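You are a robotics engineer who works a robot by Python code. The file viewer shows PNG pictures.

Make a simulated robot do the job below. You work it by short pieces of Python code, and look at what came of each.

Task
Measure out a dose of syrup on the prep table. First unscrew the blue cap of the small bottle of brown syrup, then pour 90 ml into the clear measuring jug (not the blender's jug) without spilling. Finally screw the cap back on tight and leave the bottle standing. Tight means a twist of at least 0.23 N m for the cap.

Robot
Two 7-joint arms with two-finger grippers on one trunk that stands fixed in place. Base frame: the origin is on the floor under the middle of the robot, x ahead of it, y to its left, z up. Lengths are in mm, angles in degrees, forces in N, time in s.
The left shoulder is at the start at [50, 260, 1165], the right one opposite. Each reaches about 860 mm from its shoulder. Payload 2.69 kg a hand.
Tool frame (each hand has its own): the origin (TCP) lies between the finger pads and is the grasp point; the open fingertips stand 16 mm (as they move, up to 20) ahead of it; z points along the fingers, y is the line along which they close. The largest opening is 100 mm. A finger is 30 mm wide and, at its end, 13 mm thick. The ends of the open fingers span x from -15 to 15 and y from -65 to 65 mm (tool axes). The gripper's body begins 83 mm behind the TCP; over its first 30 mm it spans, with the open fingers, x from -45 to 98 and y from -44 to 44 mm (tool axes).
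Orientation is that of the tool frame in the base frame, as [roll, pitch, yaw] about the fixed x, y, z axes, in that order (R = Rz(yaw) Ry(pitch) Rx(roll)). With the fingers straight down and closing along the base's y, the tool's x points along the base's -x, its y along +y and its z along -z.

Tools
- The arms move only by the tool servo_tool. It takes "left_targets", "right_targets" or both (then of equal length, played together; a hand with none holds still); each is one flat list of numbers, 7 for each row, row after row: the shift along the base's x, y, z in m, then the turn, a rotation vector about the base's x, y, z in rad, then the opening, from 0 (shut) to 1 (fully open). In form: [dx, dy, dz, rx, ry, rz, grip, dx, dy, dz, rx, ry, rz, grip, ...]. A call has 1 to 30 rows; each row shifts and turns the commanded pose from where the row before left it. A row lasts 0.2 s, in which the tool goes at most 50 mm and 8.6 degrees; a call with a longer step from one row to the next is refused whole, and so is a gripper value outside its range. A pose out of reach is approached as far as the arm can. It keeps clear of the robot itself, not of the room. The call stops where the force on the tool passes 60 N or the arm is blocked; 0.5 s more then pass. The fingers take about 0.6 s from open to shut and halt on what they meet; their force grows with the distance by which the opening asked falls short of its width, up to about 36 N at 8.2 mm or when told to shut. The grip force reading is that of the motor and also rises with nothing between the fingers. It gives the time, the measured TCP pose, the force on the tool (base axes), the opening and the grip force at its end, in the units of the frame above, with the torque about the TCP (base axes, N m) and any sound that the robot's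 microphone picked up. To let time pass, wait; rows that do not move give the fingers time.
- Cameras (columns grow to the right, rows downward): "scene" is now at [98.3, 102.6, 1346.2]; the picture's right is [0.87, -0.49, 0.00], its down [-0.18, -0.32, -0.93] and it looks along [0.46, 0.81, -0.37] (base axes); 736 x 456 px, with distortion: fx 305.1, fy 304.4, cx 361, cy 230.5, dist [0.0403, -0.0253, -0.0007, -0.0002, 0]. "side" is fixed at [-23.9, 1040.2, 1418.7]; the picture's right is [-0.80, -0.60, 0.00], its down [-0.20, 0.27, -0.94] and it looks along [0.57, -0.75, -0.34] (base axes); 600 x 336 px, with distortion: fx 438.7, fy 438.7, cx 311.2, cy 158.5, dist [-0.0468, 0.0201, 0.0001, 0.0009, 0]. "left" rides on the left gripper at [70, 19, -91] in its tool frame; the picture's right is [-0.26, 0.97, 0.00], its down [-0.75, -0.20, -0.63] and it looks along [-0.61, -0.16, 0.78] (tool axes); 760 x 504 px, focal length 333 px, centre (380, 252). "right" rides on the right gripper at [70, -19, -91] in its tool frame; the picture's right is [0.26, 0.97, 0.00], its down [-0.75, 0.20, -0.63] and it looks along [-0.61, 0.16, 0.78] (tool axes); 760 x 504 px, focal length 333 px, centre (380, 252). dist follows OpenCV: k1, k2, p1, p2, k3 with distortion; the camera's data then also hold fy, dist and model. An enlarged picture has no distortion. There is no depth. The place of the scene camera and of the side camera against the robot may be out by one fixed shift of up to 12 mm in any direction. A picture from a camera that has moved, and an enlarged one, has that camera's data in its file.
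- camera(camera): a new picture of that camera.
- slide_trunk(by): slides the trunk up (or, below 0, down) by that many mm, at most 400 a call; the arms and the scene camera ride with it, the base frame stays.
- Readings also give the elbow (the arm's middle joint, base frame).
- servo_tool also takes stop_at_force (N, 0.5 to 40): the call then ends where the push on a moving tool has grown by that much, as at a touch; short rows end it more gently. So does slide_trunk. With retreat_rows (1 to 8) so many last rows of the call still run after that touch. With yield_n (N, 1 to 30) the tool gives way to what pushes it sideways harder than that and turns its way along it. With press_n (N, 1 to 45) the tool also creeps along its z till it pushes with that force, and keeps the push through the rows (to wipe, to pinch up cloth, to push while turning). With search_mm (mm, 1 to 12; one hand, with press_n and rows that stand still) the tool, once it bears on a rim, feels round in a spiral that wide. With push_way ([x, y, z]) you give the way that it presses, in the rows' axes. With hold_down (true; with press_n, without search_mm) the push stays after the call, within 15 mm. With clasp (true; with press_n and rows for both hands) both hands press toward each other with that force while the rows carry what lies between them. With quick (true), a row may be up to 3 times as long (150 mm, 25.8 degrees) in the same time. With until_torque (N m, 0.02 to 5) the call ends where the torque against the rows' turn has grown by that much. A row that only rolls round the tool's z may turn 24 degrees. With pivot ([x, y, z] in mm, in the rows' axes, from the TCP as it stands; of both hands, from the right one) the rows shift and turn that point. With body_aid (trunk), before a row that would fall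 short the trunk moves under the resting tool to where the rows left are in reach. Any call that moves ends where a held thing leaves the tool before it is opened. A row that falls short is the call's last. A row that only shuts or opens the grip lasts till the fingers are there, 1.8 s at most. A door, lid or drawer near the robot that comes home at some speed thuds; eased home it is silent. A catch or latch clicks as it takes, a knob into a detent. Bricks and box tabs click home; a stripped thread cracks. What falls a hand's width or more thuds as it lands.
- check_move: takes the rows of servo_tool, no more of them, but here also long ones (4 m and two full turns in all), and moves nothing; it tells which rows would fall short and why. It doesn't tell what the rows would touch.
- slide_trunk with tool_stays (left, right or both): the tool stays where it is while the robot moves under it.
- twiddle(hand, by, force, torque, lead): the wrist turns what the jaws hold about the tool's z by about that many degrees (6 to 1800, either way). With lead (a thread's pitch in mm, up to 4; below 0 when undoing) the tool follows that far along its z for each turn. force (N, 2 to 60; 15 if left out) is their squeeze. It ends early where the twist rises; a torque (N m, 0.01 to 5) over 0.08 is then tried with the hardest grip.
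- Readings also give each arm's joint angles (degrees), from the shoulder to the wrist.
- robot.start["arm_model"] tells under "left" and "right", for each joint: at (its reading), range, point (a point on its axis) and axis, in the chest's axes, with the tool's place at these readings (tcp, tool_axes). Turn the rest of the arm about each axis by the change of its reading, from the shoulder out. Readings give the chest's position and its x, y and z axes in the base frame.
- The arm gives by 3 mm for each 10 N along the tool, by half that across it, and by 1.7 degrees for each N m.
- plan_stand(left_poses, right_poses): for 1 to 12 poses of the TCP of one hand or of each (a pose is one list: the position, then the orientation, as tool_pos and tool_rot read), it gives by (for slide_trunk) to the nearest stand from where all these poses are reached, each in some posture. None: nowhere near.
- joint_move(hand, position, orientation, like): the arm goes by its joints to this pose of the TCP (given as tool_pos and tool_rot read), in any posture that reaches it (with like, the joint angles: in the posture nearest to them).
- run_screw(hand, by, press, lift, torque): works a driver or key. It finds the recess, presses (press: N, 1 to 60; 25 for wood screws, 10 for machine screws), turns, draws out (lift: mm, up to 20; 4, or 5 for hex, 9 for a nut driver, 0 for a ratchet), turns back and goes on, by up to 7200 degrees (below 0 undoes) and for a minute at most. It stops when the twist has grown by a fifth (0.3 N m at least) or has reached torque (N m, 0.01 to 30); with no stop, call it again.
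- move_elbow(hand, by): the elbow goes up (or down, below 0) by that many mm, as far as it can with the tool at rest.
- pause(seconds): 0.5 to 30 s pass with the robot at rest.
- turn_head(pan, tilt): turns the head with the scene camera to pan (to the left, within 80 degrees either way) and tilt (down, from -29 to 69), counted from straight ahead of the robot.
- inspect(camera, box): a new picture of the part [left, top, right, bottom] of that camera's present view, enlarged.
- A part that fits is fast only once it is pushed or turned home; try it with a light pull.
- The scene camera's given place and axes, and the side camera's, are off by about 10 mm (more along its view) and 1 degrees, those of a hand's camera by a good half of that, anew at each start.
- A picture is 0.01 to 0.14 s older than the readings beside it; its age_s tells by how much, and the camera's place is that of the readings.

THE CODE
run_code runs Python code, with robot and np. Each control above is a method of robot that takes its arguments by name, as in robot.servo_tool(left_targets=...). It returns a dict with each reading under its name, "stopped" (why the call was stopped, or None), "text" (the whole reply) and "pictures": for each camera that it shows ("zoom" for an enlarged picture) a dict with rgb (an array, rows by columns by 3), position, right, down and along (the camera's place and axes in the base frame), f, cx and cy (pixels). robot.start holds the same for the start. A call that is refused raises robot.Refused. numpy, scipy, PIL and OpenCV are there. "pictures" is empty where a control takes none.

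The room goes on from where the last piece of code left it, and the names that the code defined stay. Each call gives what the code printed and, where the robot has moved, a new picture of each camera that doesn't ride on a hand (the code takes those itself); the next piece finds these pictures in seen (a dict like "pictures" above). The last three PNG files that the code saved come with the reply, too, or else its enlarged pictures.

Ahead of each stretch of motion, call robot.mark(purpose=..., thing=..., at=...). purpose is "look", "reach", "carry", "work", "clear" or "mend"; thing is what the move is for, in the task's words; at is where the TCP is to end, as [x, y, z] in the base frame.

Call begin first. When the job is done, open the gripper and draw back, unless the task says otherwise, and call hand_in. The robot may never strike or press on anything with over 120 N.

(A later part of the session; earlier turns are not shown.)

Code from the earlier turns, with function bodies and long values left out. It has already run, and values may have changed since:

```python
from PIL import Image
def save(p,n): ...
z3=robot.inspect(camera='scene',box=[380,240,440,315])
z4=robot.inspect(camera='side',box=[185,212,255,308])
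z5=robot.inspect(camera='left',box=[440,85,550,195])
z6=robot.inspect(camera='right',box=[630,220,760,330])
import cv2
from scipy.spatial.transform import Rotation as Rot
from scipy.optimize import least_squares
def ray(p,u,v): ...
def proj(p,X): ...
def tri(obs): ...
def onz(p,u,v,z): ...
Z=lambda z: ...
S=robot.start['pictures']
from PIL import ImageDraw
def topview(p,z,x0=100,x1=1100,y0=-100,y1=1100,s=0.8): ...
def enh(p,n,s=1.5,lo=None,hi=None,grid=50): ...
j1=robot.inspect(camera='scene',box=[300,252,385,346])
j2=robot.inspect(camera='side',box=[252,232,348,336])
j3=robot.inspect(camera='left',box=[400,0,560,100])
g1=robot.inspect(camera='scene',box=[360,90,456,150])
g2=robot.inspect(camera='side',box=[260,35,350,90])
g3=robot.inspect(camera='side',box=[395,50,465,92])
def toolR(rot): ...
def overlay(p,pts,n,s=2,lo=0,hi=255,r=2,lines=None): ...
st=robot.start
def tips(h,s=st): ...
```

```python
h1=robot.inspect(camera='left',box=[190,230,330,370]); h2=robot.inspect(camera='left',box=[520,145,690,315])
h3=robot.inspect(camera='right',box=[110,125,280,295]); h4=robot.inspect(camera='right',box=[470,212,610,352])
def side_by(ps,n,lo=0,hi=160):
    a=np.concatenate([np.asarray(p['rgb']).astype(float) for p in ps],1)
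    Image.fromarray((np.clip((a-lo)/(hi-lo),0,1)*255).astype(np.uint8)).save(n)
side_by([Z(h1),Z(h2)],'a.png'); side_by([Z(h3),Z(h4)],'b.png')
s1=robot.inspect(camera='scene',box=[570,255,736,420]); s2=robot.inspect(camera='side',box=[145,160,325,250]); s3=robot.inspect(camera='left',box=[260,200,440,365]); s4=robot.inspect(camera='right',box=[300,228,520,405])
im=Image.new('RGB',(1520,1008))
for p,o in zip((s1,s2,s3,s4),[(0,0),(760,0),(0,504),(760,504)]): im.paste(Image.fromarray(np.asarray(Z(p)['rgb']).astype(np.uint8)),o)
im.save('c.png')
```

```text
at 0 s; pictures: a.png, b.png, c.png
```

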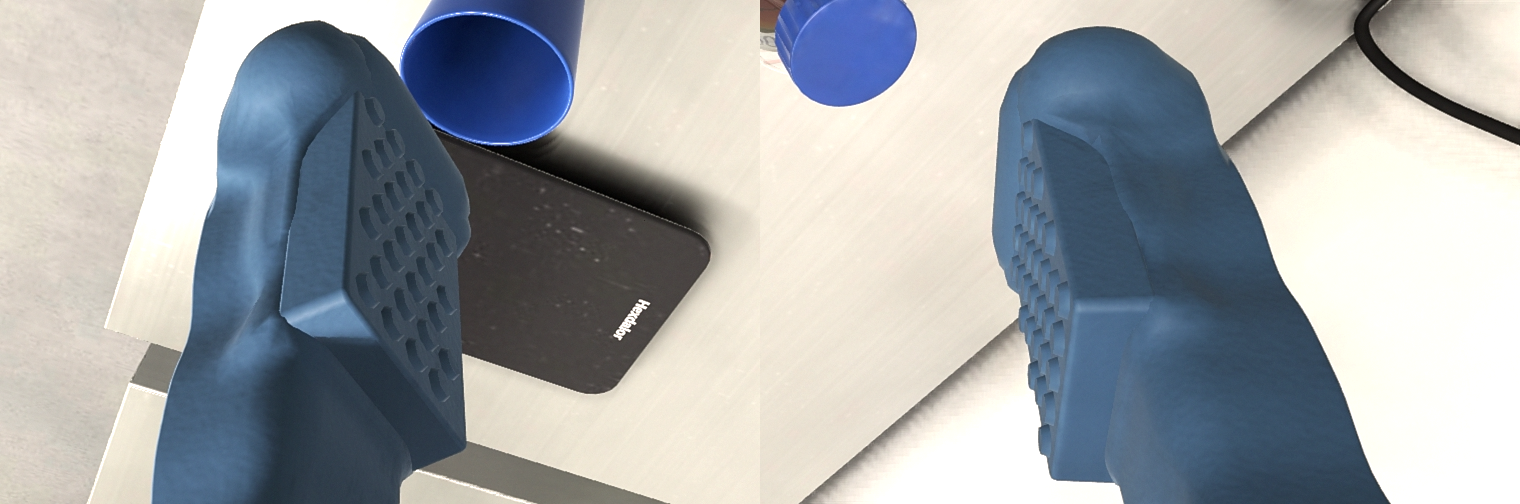

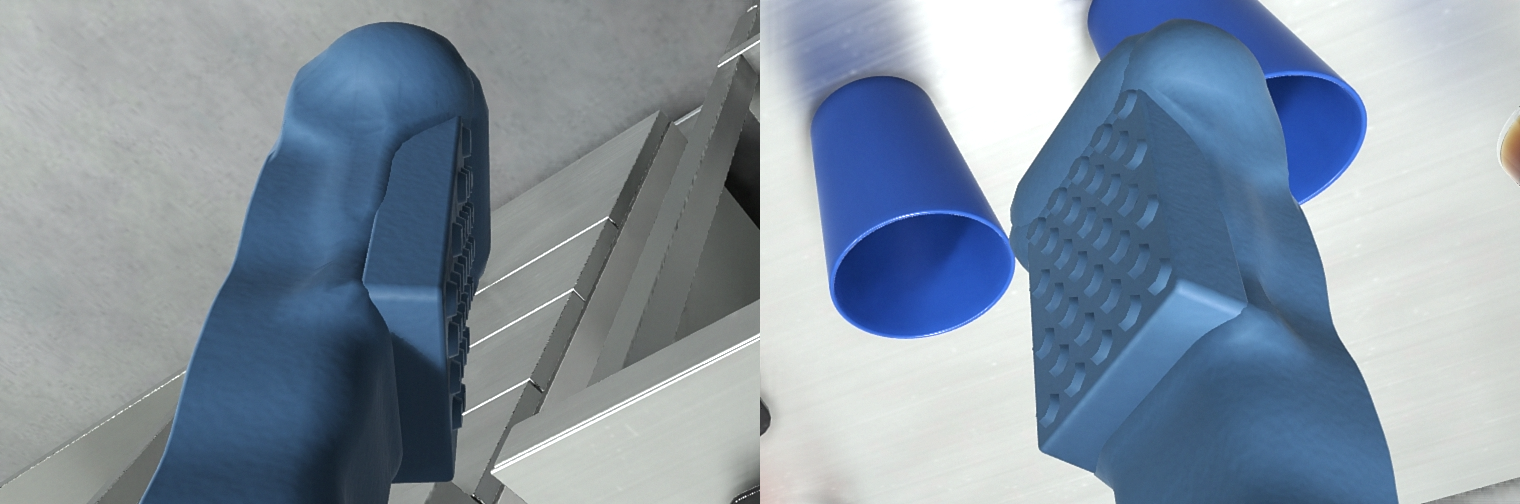

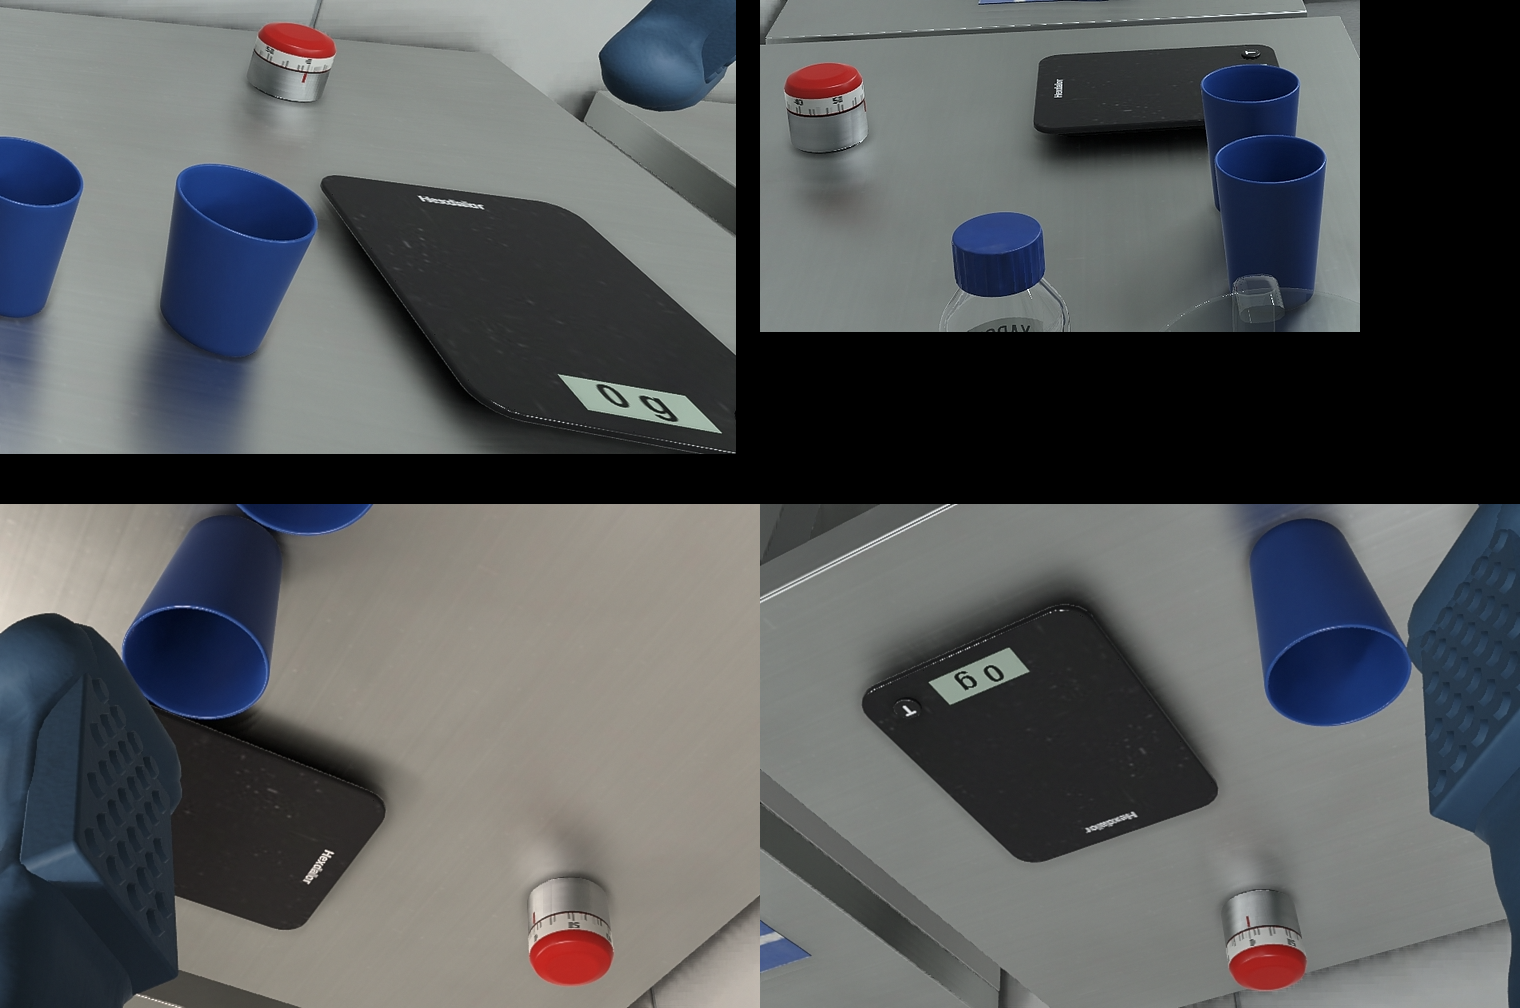

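```python
def corr(p,c):
    B=np.stack([p['right'],p['down'],p['along']],1).astype(float)
    B2=B@Rot.from_rotvec(np.radians(c[3:])).as_matrix()
    q=dict(p); q['position']=np.array(p['position'],float)+B@c[:3]; q['right'],q['down'],q['along']=B2.T
    return q
class BA:
    def __init__(s): s.v={}; s.f=[]
    def var(s,n,x): s.v[n]=np.atleast_1d(np.array(x,float))
    def add(s,n,f): s.f.append((n,f))
    def solve(s,verbose=True):
        keys=list(s.v); sz=[len(s.v[k]) for k in keys]; ix=np.cumsum([0]+sz)
        un=lambda x:{k:x[ix[i]:ix[i+1]] for i,k in enumerate(keys)}
        fun=lambda x:np.concatenate([np.ravel(f(un(x))) for n,f in s.f])
        r=least_squares(fun,np.concatenate([s.v[k] for k in keys]),loss='soft_l1',f_scale=2)
        s.v=un(r.x); C=np.linalg.pinv(r.jac.T@r.jac); s.sd=un(np.sqrt(np.diag(C)))
        if verbose:
            for k in keys: print(k,np.round(s.v[k],2),'+-',np.round(s.sd[k],2))
            print([(n,round(float(np.sqrt(np.mean(np.square(f(s.v))))),1)) for n,f in s.f if np.sqrt(np.mean(np.square(f(s.v))))>1.3])
ba=BA()
for c,sp,sr in [('scene',[9,9,12],0.9),('side',[9,9,12],0.9),('left',[3,3,4],0.5),('right',[3,3,4],0.5)]:
    ba.var(c,np.zeros(6)); ba.add('prior'+c,lambda v,c=c,sp=sp,sr=sr:v[c]/np.array(sp+[sr]*3))
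def addpt(name,fn,cam,p,uv,sc=1,sig=1.0):
    uv=np.array(uv,float)/sc
    ba.add(name+cam,lambda v:(proj(corr(p,v[cam]),fn(v))[0]-uv)/sig)
def circ_res(p,C,r,uv,n=np.array([0,0,1.])):
    out=[]
    for u,w in uv:
        o,d=ray(p,u,w); X=o+d*((C-o)@n)/(d@n); e=X-C; rr=np.linalg.norm(e); e/=rr
        Q=C+r*e; t=np.cross(n,e); a,b=proj(p,np.array([Q,Q+t*0.1])); tt=(b-a)/np.linalg.norm(b-a)
        out.append(tt[0]*(w-a[1])-tt[1]*(u-a[0]))
    return np.array(out)
def addc(name,fn,cam,p,uv,sc=1,sig=1.0):
    uv=np.array(uv,float)/sc
    def f(v):
        x=fn(v); return circ_res(corr(p,v[cam]),np.array(x[:3]),x[3],uv)/sig
    ba.add(name+cam,f)
# pads
ba.var('pad',[10,45,-23]); ba.var('bulb',[57,8.5]); ba.add('bulbprior',lambda v:(v['bulb']-[57.5,8.5])/0.7)
for h in('left','right'):
    ba.var('d'+h,[0,0,0]); ba.add('dp',lambda v,h=h:v['d'+h]/0.7)
CAMOFF={'left':np.array([70,19,-91.]),'right':np.array([70,-19,-91.])}
def T0(h,v,x,own=False):
    R=toolR(st[h+'_tool_rot']); P=S[h]['position']-R@CAMOFF[h]
    return P+R@np.array(x)+(0 if own else v['d'+h])
pad=lambda h,sx,sy,own=False:(lambda v:T0(h,v,v['pad']*[sx,sy,1],own))
bulb=lambda h,sy:(lambda v:T0(h,v,[0,sy*v['bulb'][0],v['bulb'][1]]))
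addpt('pad',pad('left',1,1),'scene',Z(g1),(253,273),1.5,1.5);addpt('pad',pad('left',-1,1),'scene',Z(g1),(375,269),1.5,1.5);addpt('pad',pad('left',1,-1),'scene',Z(g1),(658,275),1.5,1.5)
addpt('pad',pad('left',-1,-1),'side',Z(g2),(550,143),1.5,1.5);addpt('pad',pad('left',1,-1),'side',Z(g2),(643,149),1.5,1.5);addpt('pad',pad('left',1,1),'side',Z(g2),(343,194),1.5,1.5)
addpt('padr',pad('right',-1,-1),'side',Z(g3),(461,151),1.5,1.5);addpt('padr',pad('right',1,-1),'side',Z(g3),(560,157),1.5,1.5);addpt('padr',pad('right',1,1),'side',Z(g3),(387,208),1.5,1.5)
for h,cam,p,sy,uv in [('left','scene',g1,1,(255,495)),('left','scene',g1,-1,(788,548)),('left','side',g2,1,(243,388)),('left','side',g2,-1,(639,307)),('right','side',g3,1,(291,373)),('right','side',g3,-1,(522,297))]:
    addpt('bulb',bulb(h,sy),cam,Z(p),uv,1.5,3)
for h,p,sx,sy,uv in [('left',h1,1,-1,(346,291)),('left',h1,-1,-1,(466,447)),('left',h2,1,1,(1075-760,303)),('left',h2,-1,1,(1051-760,479)),('right',h3,1,-1,(442,291)),('right',h3,-1,-1,(454,480)),('right',h4,1,1,(1178-760,282)),('right',h4,-1,1,(1039-760,450))]:
    addpt('padh',pad(h,sx,sy,True),h,Z(p),uv,1,3)
# points
ba.var('logo',[870,210,920]); ba.var('red',[970,400,955]); ba.var('Tb',[780,50,920])
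for cam,p,uv in [('scene',s1,(451,202.5)),('side',s2,(1058.5-760,88.5)),('left',s3,(318,867-504)),('right',s4,(1111-760,822-504))]: addpt('logo',lambda v:v['logo'],cam,Z(p),uv,1,1)
for cam,p,uv in [('scene',s1,(297,36)),('side',s2,(823-760,74)),('left',s3,(571,962-504)),('right',s4,(1268-760,970-504))]: addpt('red',lambda v:v['red'],cam,Z(p),uv,1,1.5)
for cam,p,uv in [('side',s2,(1251-760,53)),('right',s4,(908-760,710-504))]: addpt('Tb',lambda v:v['Tb'],cam,Z(p),uv,1,1)
for i,(a,b) in enumerate([((558,374),(1029,671)),((685,395),(945,705)),((722,433),(928,682)),((588,410),(1013,648))]):
    n='disp%d'%i; ba.var(n,[740,130,920]); addpt(n,lambda v,n=n:v[n],'scene',Z(s1),a); addpt(n,lambda v,n=n:v[n],'right',Z(s4),(b[0]-760,b[1]-504)); ba.add('flat',lambda v,n=n:[(v[n][2]-v['logo'][2])/0.5])
ba.var('cup2',[610,278,1000,38])
addc('cup2',lambda v:v['cup2'],'scene',Z(s1),[(177,182),(212,164),(270,176),(317,222),(282,242),(220,224)])
addc('cup2',lambda v:v['cup2'],'side',Z(s2),[(1201-760,84),(1250-760,65),(1299-760,81),(1250-760,102)])
addc('cup2',lambda v:v['cup2'],'left',Z(h1),[(400,64),(470,11),(574,90),(502,146),(550,41),(430,120)])
addc('cup2',lambda v:v['cup2'],'right',Z(h4),[(831-760,285),(938-760,210),(1014-760,262),(910-760,338)])
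ba.var('cap',[521,597,1043,24])
addc('cap',lambda v:v['cap'],'scene',Z(z3),[(314,61),(374,37.5),(438,66),(376,89)],1,1.5)
addc('cap',lambda v:v['cap'],'side',Z(z4),[(240,51),(286,25.5),(332,42),(286,67)],1,1.5)
addc('cap',lambda v:v['cap'],'left',Z(z5),[(345,370),(462,262),(537,328),(420,438),(380,298),(505,400)],1,1.5)
addc('cap',lambda v:v['cap'],'right',Z(z6),[(526,437),(670,359),(712,383),(572,461),(600,373),(650,442)],1,1.5)
ba.var('lev',[960,33]); lev=lambda v:[*v['cap'][:2],*v['lev']]
addc('lev',lev,'scene',Z(z3),[(283,281),(300,297),(330,309),(365,314),(400,312),(430,303)])
addc('lev',lev,'side',Z(z4),[(236,218),(255,230),(285,234),(315,231),(345,217),(360,201)])
addc('lev',lev,'left',Z(z5),[(236,209),(245,184),(288,134),(330,110),(372,101),(410,106)])
addc('lev',lev,'right',Z(z6),[(309,200),(340,173),(380,150),(420,135),(460,130),(490,132)])
ba.var('rim',[325,612,1055,58]); 
addc('rim',lambda v:v['rim'],'scene',Z(j1),[(660,39),(780,50),(880,90),(932,170),(880,246),(780,295),(650,317),(540,311)],2)
addc('rim',lambda v:v['rim'],'side',Z(j2),[(351,205),(390,131),(470,87),(690,71),(790,112),(852,195)],2)
addc('rim',lambda v:v['rim'],'left',Z(j3),[(485,10),(580,95),(680,155),(800,195),(900,205),(1050,187),(1200,124),(1370,5)],2)
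ba.var('jb',[904,50]); jb=lambda v:[*v['rim'][:2],*v['jb']]
addc('jb',jb,'scene',Z(j1),[(690,583),(780,595),(850,635),(888,700),(600,594),(500,655),(466,720)],2,2)
addc('jb',jb,'side',Z(j2),[(600,540),(700,556),(765,600),(490,572),(440,615)],2,2)
ba.solve()
```

```text
scene [ 9.2   4.37 -9.55  0.34  0.68  1.01] +- [1.11 1.37 1.26 0.11 0.13 0.11]
side [ 2.97 -0.93  4.52 -0.02  0.16  0.04] +- [1.48 1.83 2.44 0.11 0.11 0.11]
left [-8.26 -1.69  7.25  0.3  -0.38 -0.11] +- [0.28 0.55 0.83 0.13 0.11 0.1 ]
right [-1.39  3.04  9.31 -0.27  0.1   0.14] +- [0.22 0.54 0.85 0.13 0.1  0.07]
pad [ 10.54  43.14 -22.69] +- [0.12 0.25 0.76]
bulb [57.35  8.25] +- [0.43 0.7 ]
dleft [-0.22  0.37 -0.48] +- [0.51 0.59 0.51]
dright [ 0.07 -0.06  0.64] +- [0.63 0.69 0.65]
logo [863.21 227.39 919.68] +- [2.25 0.9  1.79]
red [968.16 389.31 958.73] +- [2.79 1.21 2.05]
Tb [777.82  64.62 922.56] +- [2.29 1.03 1.97]
disp0 [726.7 132.3 919.7] +- [1.95 0.83 1.85]
disp1 [770.37  89.57 919.55] +- [2.21 0.96 1.86]
disp2 [752.38  73.02 919.65] +- [2.12 0.91 1.86]
disp3 [709.59 115.75 919.74] +- [1.95 0.89 1.86]
cup2 [ 610.95  267.34 1001.81   36.59] +- [1.15 0.57 1.23 0.17]
cap [ 525.69  585.4  1042.55   23.03] +- [1.06 0.92 1.27 0.14]
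lev [952.31  34.79] +- [1.42 0.3 ]
rim [ 329.22  591.74 1046.72   59.65] +- [0.89 0.77 1.21 0.28]
jb [906.64  47.75] +- [1.76 0.73]
[('priorleft', 1.4), ('disp1right', 2.5), ('disp3right', 2.7), ('rimleft', 1.4)]
at 0 s; pictures: none, as the robot has not moved
```

```python
CC={c:ba.v[c].copy() for c in('scene','side','left','right')}
def circle(C,r,R=np.eye(3),n=72):
    t=np.linspace(0,2*np.pi,n+1); return np.array(C)+(R@np.stack([r*np.cos(t),r*np.sin(t),0*t])).T
bx,by=ba.v['cap'][:2]
prof=[(900,33),(904,35),(952.3,35),(996,35),(1018,24),(1042.5,23.5)]
L=[circle([bx,by,z],r) for z,r in prof]
overlay(corr(Z(z3),CC['scene']),None,'a.png',2.2,0,200,lines=L)
overlay(corr(Z(z6),CC['right']),None,'b.png',2,0,200,lines=L)
overlay(corr(Z(z4),CC['side']),None,'c.png',2.6,0,200,lines=L)
```

```text
at 0 s; pictures: a.png, b.png, c.png
```

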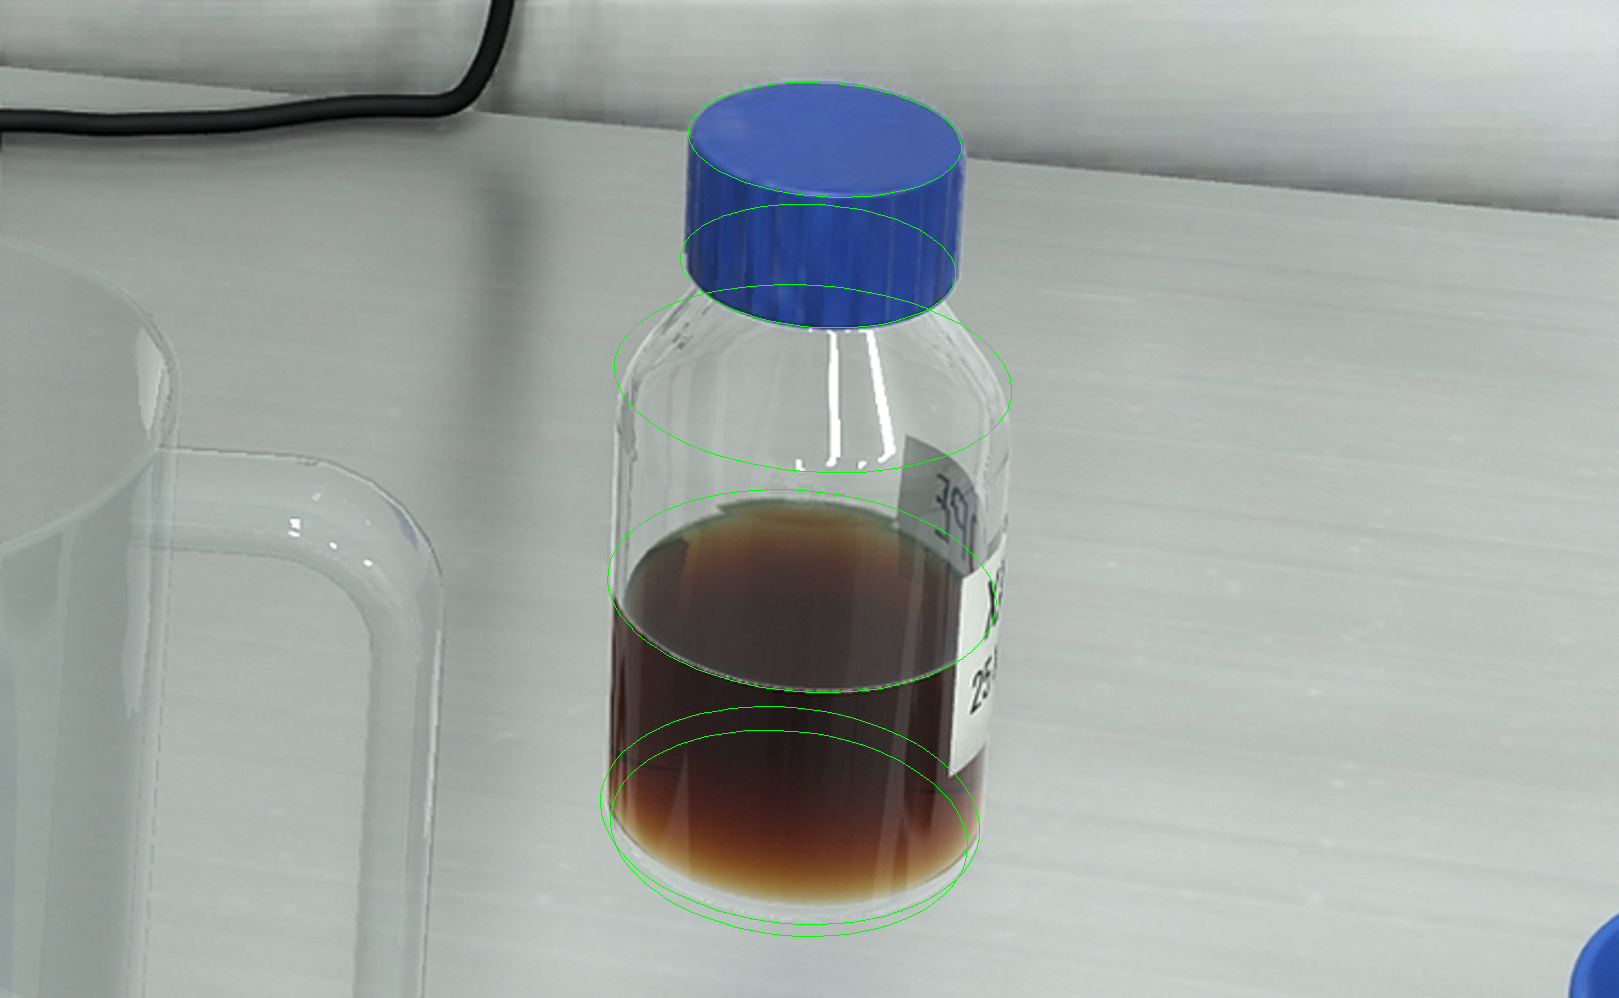

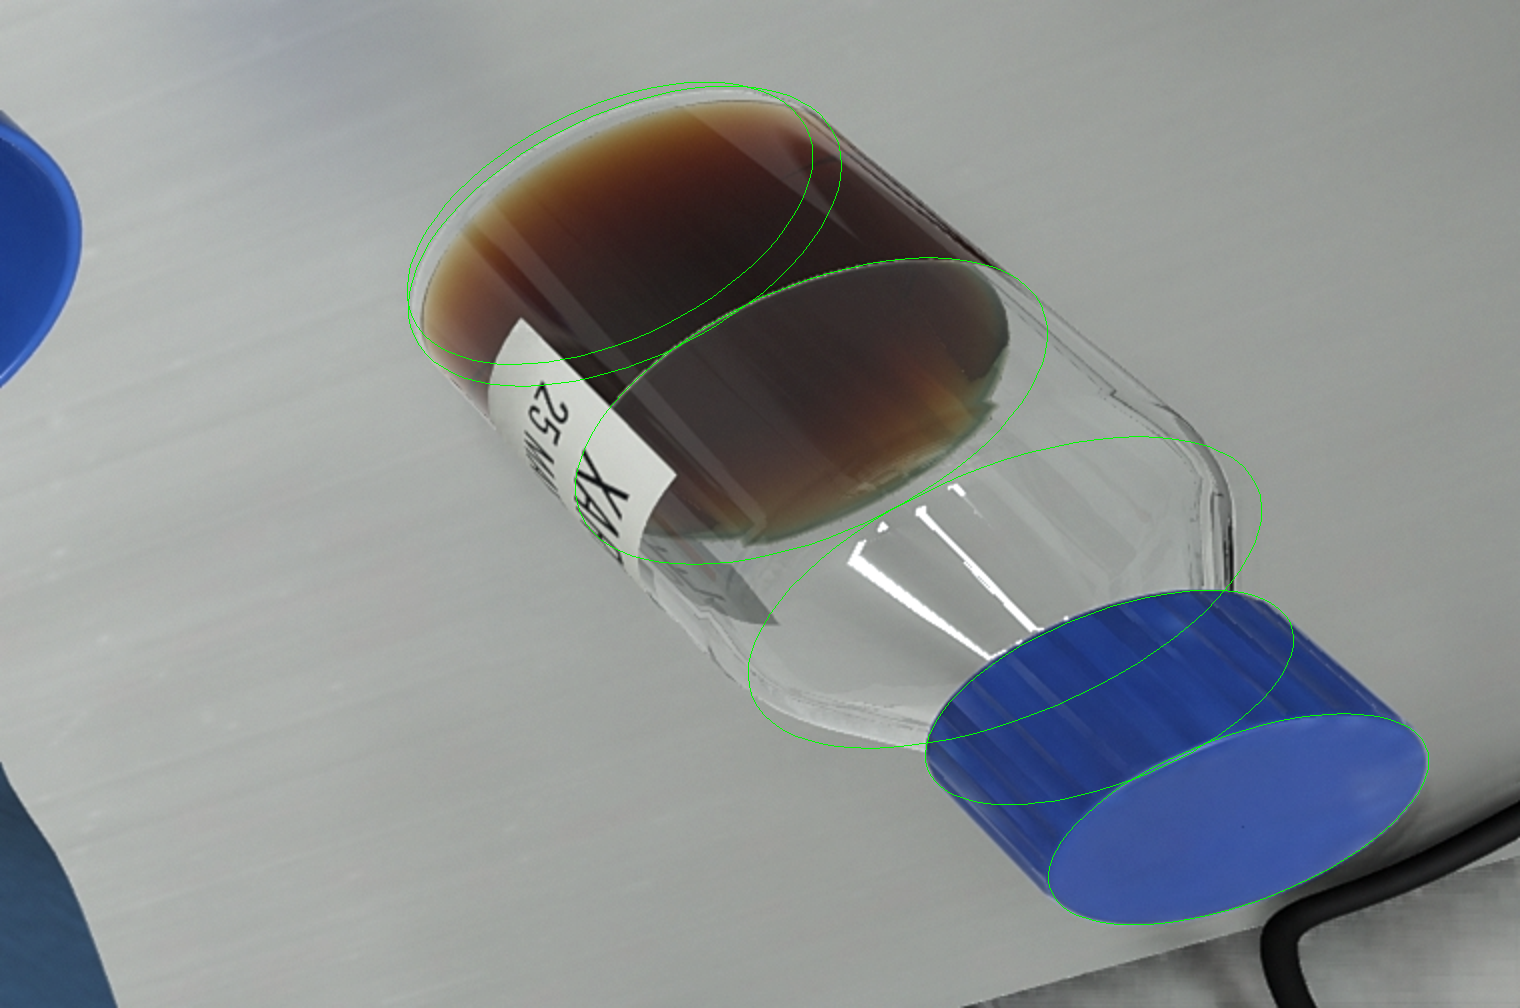

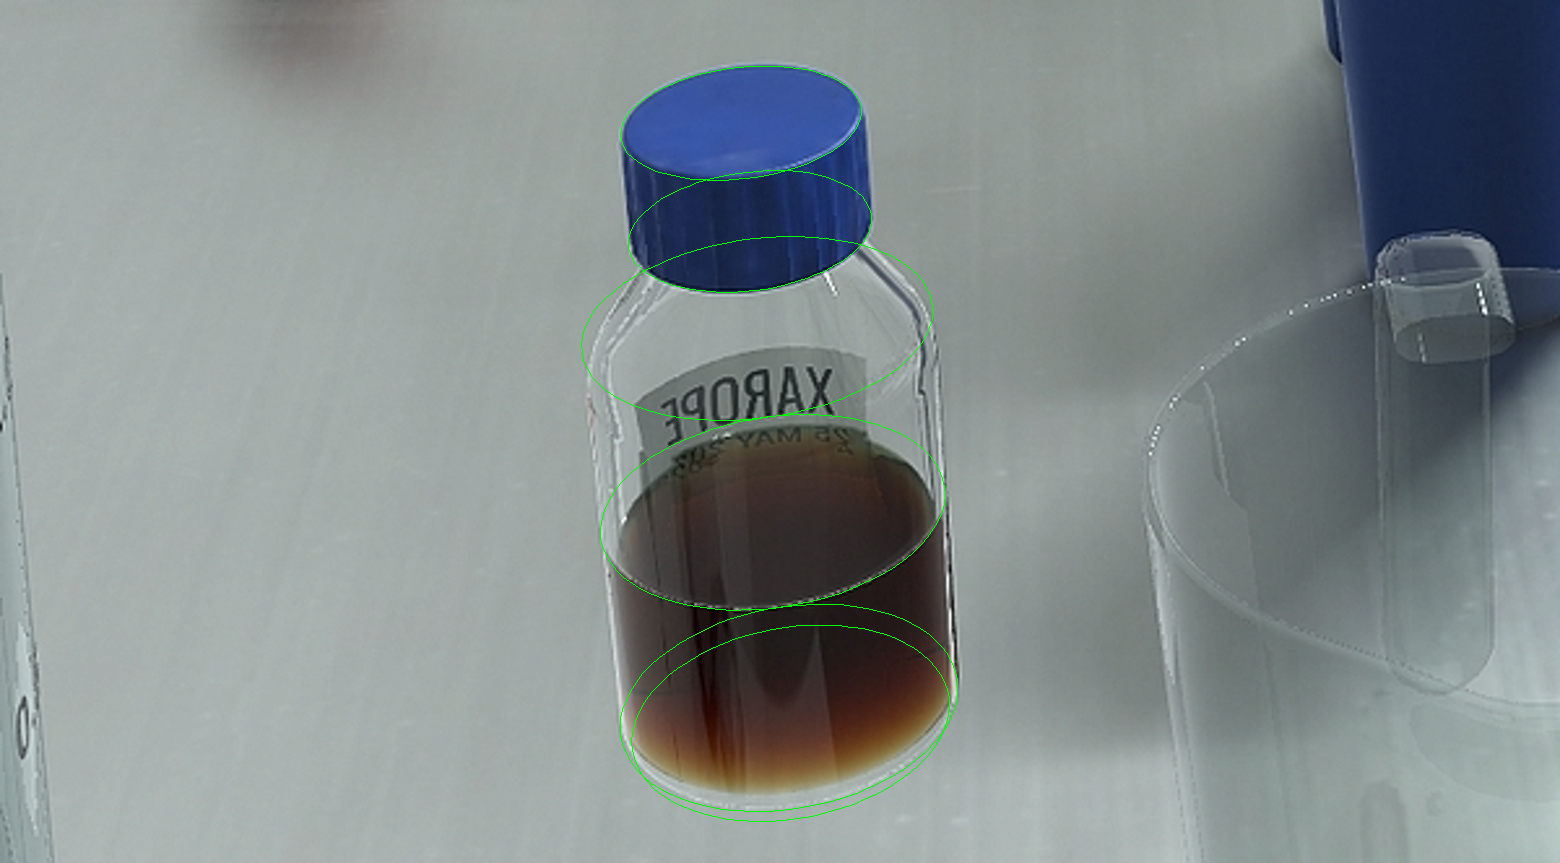

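```python
AM=robot.start['arm_model']
def fk(h,q,chest=np.array([0.6,0.1,1165.3])):
    m=AM[h]; R=np.eye(3); t=np.zeros(3); pts=[];axs=[]
    for i in range(7):
        p=np.array(m['point'][i]);a=np.array(m['axis'][i]);a/=np.linalg.norm(a)
        pts.append(R@p+t+chest); axs.append(R@a)
        Ri=Rot.from_rotvec(a*np.radians(q[i]-m['at'][i])).as_matrix()
        t=R@(p-Ri@p)+t; R=R@Ri
    return R@np.array(m['tcp'])+t+chest, R@np.array(m['tool_axes']).T, np.array(pts), np.array(axs)
def ikstep(h,q,P,R,chest=np.array([0.6,0.1,1165.3]),it=30):
    q=np.array(q,float); rg=np.array(AM[h]['range'])
    for _ in range(it):
        p,r,pts,ax=fk(h,q,chest)
        e=np.r_[(P-p)/300,Rot.from_matrix(R@r.T).as_rotvec()]
        if np.linalg.norm(e)<1e-4: break
        J=np.vstack([np.cross(ax,p-pts).T/300,ax.T])
        dq=J.T@np.linalg.solve(J@J.T+1e-4*np.eye(6),e)
        q=np.clip(q+np.degrees(dq)*min(1,0.2/np.abs(dq).max()),rg[:,0],rg[:,1])
    return q,np.linalg.norm(e)
def sideR(az,pit):
    a,p=np.radians([az,pit]); z=np.array([np.cos(a)*np.cos(p),np.sin(a)*np.cos(p),-np.sin(p)])
    x=np.array([np.cos(a)*np.sin(p),np.sin(a)*np.sin(p),np.cos(p)]); return np.stack([x,np.cross(z,x),z],1)
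def rows_from(poses,P0,R0,grip):
    out=[]; g=np.broadcast_to(grip,len(poses))
    for (P,R),gg in zip(poses,g):
        out+=list((np.array(P)-P0)/1000)+list(Rot.from_matrix(R@R0.T).as_rotvec())+[float(gg)]; P0,R0=np.array(P),R
    return [float(x) for x in out]
def maxstep(rows):
    a=np.array(rows).reshape(-1,7); return np.linalg.norm(a[:,:3],axis=1).max()*1000,np.degrees(np.linalg.norm(a[:,3:6],axis=1).max())
def bez(cp,t):
    cp=[np.array(c,float) for c in cp]
    while len(cp)>1: cp=[a*(1-t)+b*t for a,b in zip(cp[:-1],cp[1:])]
    return cp[0]
def ease(n,a=0.2):
    t=(np.arange(n)+0.5)/n; v=np.minimum(1,np.minimum(t,1-t)/a); return np.cumsum(v)/v.sum()
PL0=np.array(st['left_tool_pos']);RL0=toolR(st['left_tool_rot'])
G=np.array([bx,by,968]); RG=sideR(60,8)
pre=G-RG[:,2]*80+[0,0,60]
poses=[(bez([PL0,[470,500,1280],pre+[0,0,100],pre],t),sideR(180-120*t,90-82*t)) for t in ease(24)]
rows=rows_from(poses,PL0,RL0,1); print(maxstep(rows))
c=robot.check_move(left_targets=rows); print(c)
q=st['left_joint angles']
for P,R in poses:
    q,e=ikstep('left',q,P,R); f=fk('left',q); print(np.round(q),round(e,3),np.round(f[2][3]),np.round(f[2][5]))
w1=robot.inspect(camera='scene',box=[180,0,480,160]); w2=robot.inspect(camera='side',box=[380,0,600,130])
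```

```text
(np.float64(17.56185984804825), np.float64(7.5653649878442835))
{'stopped': None, 'text': 'every row is in reach', 'every row is in reach': '', 'pictures': {}}
[ -11.  134.   27.   72.  131. -111.    4.] 0.0 [ 114.  489. 1395.] [ 409.  478. 1520.]
[ -13.  135.   27.   71.  131. -112.    2.] 0.0 [ 120.  487. 1396.] [ 416.  479. 1519.]
[ -15.  136.   28.   68.  130. -113.   -2.] 0.0 [ 131.  483. 1396.] [ 429.  480. 1515.]
[ -18.  137.   28.   66.  130. -115.   -8.] 0.0 [ 146.  476. 1397.] [ 447.  479. 1508.]
[ -21.  141.   24.   63.  132. -115.  -17.] 0.004 [ 161.  461. 1403.] [ 467.  476. 1497.]
[ -24.  144.   21.   61.  132. -115.  -26.] 0.004 [ 177.  448. 1406.] [ 487.  469. 1483.]
[ -26.  146.   20.   61.  130. -115.  -33.] 0.001 [ 191.  439. 1405.] [ 505.  460. 1467.]
[ -29.  147.   20.   62.  127. -115.  -39.] 0.0 [ 202.  434. 1402.] [ 519.  448. 1449.]
[ -31.  147.   22.   64.  122. -114.  -44.] 0.001 [ 210.  434. 1397.] [ 529.  435. 1428.]
[ -32.  147.   23.   67.  118. -113.  -47.] 0.001 [ 216.  433. 1393.] [ 536.  420. 1406.]
[ -33.  147.   23.   71.  113. -111.  -50.] 0.0 [ 219.  433. 1391.] [ 539.  405. 1382.]
[ -34.  147.   23.   75.  109. -108.  -52.] 0.0 [ 222.  433. 1389.] [ 537.  389. 1356.]
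[ -34.  147.   22.   81.  104. -105.  -54.] 0.0 [ 223.  434. 1388.] [ 532.  375. 1329.]
[ -34.  147.   21.   86.   99. -101.  -54.] 0.0 [ 223.  434. 1387.] [ 524.  361. 1301.]
[-34. 147.  20.  92.  93. -98. -53.] 0.0 [ 224.  434. 1386.] [ 511.  349. 1272.]
[-35. 147.  18.  97.  87. -95. -51.] 0.0 [ 226.  435. 1385.] [ 496.  340. 1242.]
[-35. 147.  16. 103.  80. -92. -49.] 0.0 [ 228.  435. 1382.] [ 479.  333. 1211.]
[-36. 147.  14. 108.  72. -90. -45.] 0.0 [ 232.  436. 1379.] [ 460.  329. 1180.]
[-38. 147.  12. 112.  64. -88. -41.] 0.0 [ 238.  436. 1373.] [ 439.  328. 1149.]
[-40. 147.   9. 116.  55. -88. -36.] 0.0 [ 245.  437. 1366.] [ 419.  330. 1119.]
[-42. 147.   7. 118.  47. -88. -32.] 0.0 [ 251.  438. 1359.] [ 404.  334. 1097.]
[-44. 147.   6. 120.  42. -89. -29.] 0.0 [ 257.  438. 1353.] [ 393.  337. 1081.]
[-45. 147.   5. 120.  39. -90. -27.] 0.0 [ 260.  438. 1349.] [ 387.  340. 1071.]
[-45. 147.   4. 121.  38. -90. -27.] 0.0 [ 261.  439. 1347.] [ 385.  341. 1068.]
at 0 s; pictures: scene, side, 025_zoom.png, 026_zoom.png
```

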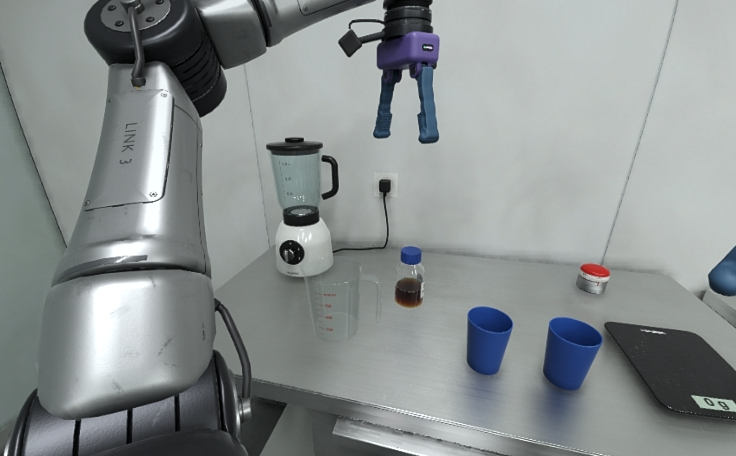

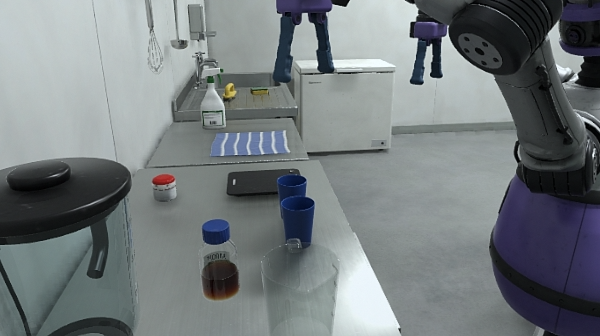

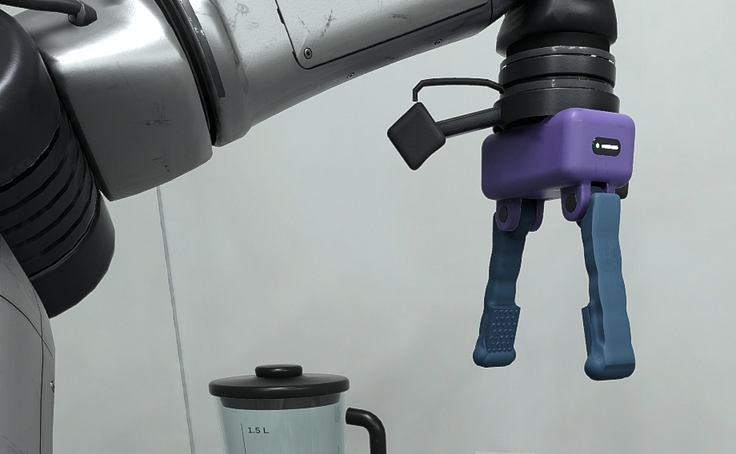

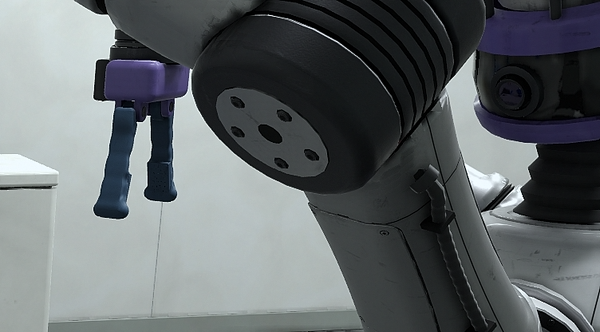

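```python
cz=lambda z,c:corr(Z(z),CC[c])
print('handle tip',tri([(cz(j1,'scene'),539,343),(cz(j2,'side'),280,181),(cz(j3,'left'),135,178)]))
print('handle top corners',onz(cz(j3,'left'),192,273,1020),onz(cz(j3,'left'),117,222,1020))
print('spout',tri([(cz(j1,'scene'),163,75),(cz(j2,'side'),322,190)]))
JC=ba.v['rim'][:3].copy()
PIT=12; GH=62; LIPH=136; LIPR=20
def pourpose(az,mouth,tilt,lip):
    m=np.array([np.cos(np.radians(mouth)),np.sin(np.radians(mouth)),0]); ax=np.cross([0,0,1],m)
    Q=Rot.from_rotvec(ax*np.radians(tilt)).as_matrix()
    return np.array(lip)-Q@(np.array([0,0,LIPH-GH])+m*LIPR), Q@sideR(az,PIT)
def interp(a,b,n):
    rv=Rot.from_matrix(b[1]@a[1].T).as_rotvec()
    return [(a[0]+(b[0]-a[0])*t,Rot.from_rotvec(rv*t).as_matrix()@a[1]) for t in (np.arange(1,n+1)/n if np.isscalar(n) else n)]
G=np.array([bx,by,964]); RG=sideR(60,PIT); pre=G-RG[:,2]*80+[0,0,60]
for az,mouth in [(60,100),(75,110),(90,180),(45,100),(30,-70),(30,-10),(45,45)]:
    key=[(bez([PL0,[470,500,1280],pre+[0,0,100],pre],t),sideR(180-120*t,90-(90-PIT)*t)) for t in (0.25,0.5,0.75,1)]
    key+=[(G,RG),(G+[0,0,130],RG),(np.array([490,130,1080.]),sideR(10,PIT)),pourpose(az,mouth,40,JC+[0,0,130]),pourpose(az,mouth,75,JC+[0,0,40]),pourpose(az,mouth,92,JC+[0,0,30])]
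    print(az,mouth,robot.check_move(left_targets=rows_from(key,PL0,RL0,1))['text'])
    q=st['left_joint angles']; prev=(PL0,RL0)
    for i,k in enumerate(key):
        for P,R in interp(prev,k,10): q,e=ikstep('left',q,P,R)
        prev=k; f=fk('left',q)
        if i>=7 or (az,mouth)==(60,100): print('   ',np.round(q),round(e,3),'elb',np.round(f[2][3]),'wr',np.round(f[2][5]),'tcp',np.round(f[0]))
PR0=np.array(st['right_tool_pos']);RR0=toolR(st['right_tool_rot'])
print(robot.check_move(right_targets=rows_from([(np.array([490,130,1200.]),RR0),(np.array([490,130,1150.]),RR0)],PR0,RR0,1))['text'])
print(ikstep('right',st['right_joint angles'],np.array([490,130,1200.]),RR0),ikstep('right',st['right_joint angles'],np.array([490,130,1150.]),RR0))
```

```text
handle tip (array([397.06796372, 527.60918605, 930.28880975]), [array([1.1, 0. , 0.8]), array([ 0.4,  0.8, -0.5]), array([-1.5, -0.9, -0.3])])
handle top corners [ 406.66842694  529.39462609 1020.        ] [ 393.4628526   515.83629572 1020.        ]
spout (array([ 277.66002392,  640.44157534, 1044.55232972]), [array([1.5, 0.1, 1.1]), array([-1.5, -0.1, -1.1])])
60 100 left hand would fall short: row 7, 8, 9, 10 (row 7: joint 1, 2 at its end (1 is at the shoulder); short by 70.0 mm and 7.0 degrees; another posture of the arm reaches the last pose; with body_aid the robot looks for a place from which the rows are in reach)
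    [ -27.  145.   21.   61.  129. -115.  -34.] 0.001 elb [ 191.  443. 1403.] wr [ 505.  459. 1465.] tcp [ 446.  493. 1272.]
    [ -33.  147.   22.   75.  110. -107.  -53.] 0.0 elb [ 218.  434. 1391.] wr [ 535.  394. 1362.] tcp [ 470.  506. 1202.]
    [-34. 147.  16. 101.  84. -90. -51.] 0.0 elb [ 222.  435. 1387.] wr [ 483.  340. 1228.] tcp [ 483.  515. 1121.]
    [-42. 147.   4. 121.  40. -85. -29.] 0.0 elb [ 251.  439. 1358.] wr [ 386.  344. 1083.] tcp [ 487.  518. 1041.]
    [-57. 144.   3. 103.  32. -77. -26.] 0.0 elb [ 286.  455. 1292.] wr [ 425.  412. 1007.] tcp [526. 585. 964.]
    [-34. 145.  -3. 110.  40. -71. -40.] 0.0 elb [ 217.  451. 1377.] wr [ 425.  412. 1137.] tcp [ 526.  585. 1094.]
    [ -66.  147.   62.  134.   23. -106.  -58.] 0.289 elb [ 316.  425. 1273.] wr [ 310.  130. 1147.] tcp [ 503.  190. 1115.]
    [ -44.   73.   76.  140.   55. -104.  -83.] 0.0 elb [   2.  582. 1108.] wr [ 229.  419. 1264.] tcp [ 340.  530. 1133.]
    [-39.  62.  73. 133.  76. -92. -77.] 0.0 elb [ -32.  560. 1052.] wr [ 215.  495. 1246.] tcp [ 343.  516. 1087.]
    [-34.  59.  74. 125.  89. -90. -76.] 0.0 elb [ -31.  553. 1037.] wr [ 207.  544. 1251.] tcp [ 342.  520. 1099.]
75 110 left hand would fall short: row 7, 8, 9 (row 7: joint 1, 2 at its end (1 is at the shoulder); short by 70.0 mm and 7.0 degrees; another posture of the arm reaches the last pose; with body_aid the robot looks for a place from which the rows are in reach)
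    [ -48.   85.   74.  135.   55. -114.  -67.] 0.0 elb [  46.  590. 1154.] wr [ 276.  401. 1271.] tcp [ 351.  533. 1133.]
    [-43.  70.  73. 131.  73. -95. -61.] 0.0 elb [ -10.  577. 1093.] wr [ 248.  479. 1257.] tcp [ 355.  520. 1087.]
    [-39.  65.  74. 125.  85. -90. -62.] 0.0 elb [ -22.  567. 1067.] wr [ 230.  529. 1262.] tcp [ 354.  523. 1099.]
90 180 left hand would fall short: row 7, 8 (row 7: joint 1, 2 at its end (1 is at the shoulder); short by 70.0 mm and 7.0 degrees; another posture of the arm reaches the last pose; with body_aid the robot looks for a place from which the rows are in reach)
    [ -21.  116.    8.  124.   36. -112.  -17.] 0.0 elb [ 122.  555. 1297.] wr [ 365.  391. 1166.] tcp [ 392.  592. 1133.]
    [ -38.  112.   16.  123.   21. -115.   20.] 0.0 elb [ 144.  565. 1253.] wr [ 365.  391. 1098.] tcp [ 406.  592. 1087.]
    [ -35.  115.   10.  124.   21. -115.   39.] 0.005 elb [ 149.  557. 1273.] wr [ 360.  391. 1098.] tcp [ 403.  592. 1099.]
45 100 left hand would fall short: row 7, 8, 9, 10 (row 7: joint 1, 2 at its end (1 is at the shoulder); short by 70.0 mm and 7.0 degrees; another posture of the arm reaches the last pose; with body_aid the robot looks for a place from which the rows are in reach)
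    [-42.  60.  77. 144.  53. -87. -96.] 0.0 elb [ -45.  556. 1053.] wr [ 189.  441. 1240.] tcp [ 340.  530. 1133.]
    [-37.  49.  72. 137.  72. -79. -87.] 0.0 elb [ -64.  523. 1001.] wr [ 179.  499. 1209.] tcp [ 343.  516. 1087.]
    [-33.  48.  74. 131.  84. -79. -83.] 0.0 elb [-56. 518. 988.] wr [ 172.  537. 1213.] tcp [ 342.  520. 1099.]
30 -70 left hand would fall short: row 7, 8, 9, 10 (row 7: joint 1, 2 at its end (1 is at the shoulder); short by 70.0 mm and 7.0 degrees; another posture of the arm reaches the last pose; with body_aid the robot looks for a place from which the rows are in reach)
    [ -61.   39.   76.  135.   21.  -37. -167.] 0.0 elb [-160.  484. 1044.] wr [ 141.  532. 1143.] tcp [ 308.  651. 1133.]
    [ -59.   34.   63.  129.  -19.  -21. -172.] 0.0 elb [-170.  460. 1022.] wr [ 135.  549. 1064.] tcp [ 303.  664. 1087.]
    [ -61.   35.   63.  128.  -35.  -19. -172.] 0.0 elb [-173.  463. 1031.] wr [ 133.  554. 1063.] tcp [ 304.  661. 1099.]
30 -10 left hand would fall short: row 7, 8, 9, 10 (row 7: joint 1, 2 at its end (1 is at the shoulder); short by 70.0 mm and 7.0 degrees; another posture of the arm reaches the last pose; with body_aid the robot looks for a place from which the rows are in reach)
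    [ -42.   55.   87.  138.   57. -102. -172.] 0.004 elb [ -64.  542. 1036.] wr [ 156.  491. 1264.] tcp [ 267.  603. 1133.]
    [ -66.   68.   91.  133.   57. -115. -172.] 0.071 elb [ -47.  573. 1122.] wr [ 232.  478. 1249.] tcp [ 255.  605. 1090.]
    [ -66.   78.   92.  127.   58. -115. -172.] 0.416 elb [   7.  587. 1147.] wr [ 275.  468. 1277.] tcp [ 311.  595. 1120.]
45 45 left hand would fall short: row 7, 8, 9, 10 (row 7: joint 1, 2 at its end (1 is at the shoulder); short by 70.0 mm and 7.0 degrees; another posture of the arm reaches the last pose; with body_aid the robot looks for a place from which the rows are in reach)
    [ -38.   68.   82.  137.   68. -115. -125.] 0.0 elb [ -13.  573. 1080.] wr [ 196.  458. 1294.] tcp [ 285.  547. 1133.]
    [ -66.   75.   95.  118.   96. -115. -121.] 0.029 elb [ -10.  584. 1140.] wr [ 267.  530. 1293.] tcp [ 279.  537. 1088.]
    [ -66.   82.   94.  104.  107. -115. -121.] 0.227 elb [  27.  590. 1156.] wr [ 310.  576. 1308.] tcp [ 313.  532. 1107.]
every row is in reach
(array([ 116.36341953,  -21.61548681,  -83.7096192 ,   33.30238549,
        -72.78767658,  107.95326882, -120.95196043]), np.float64(6.405648674794967e-05)) (array([ 111.16343721,  -17.40792378,  -85.44218747,   44.33612951,
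        -74.19593669,  102.79245576, -115.63930334]), np.float64(4.5699865077975356e-05))
at 0 s; pictures: scene, side
```

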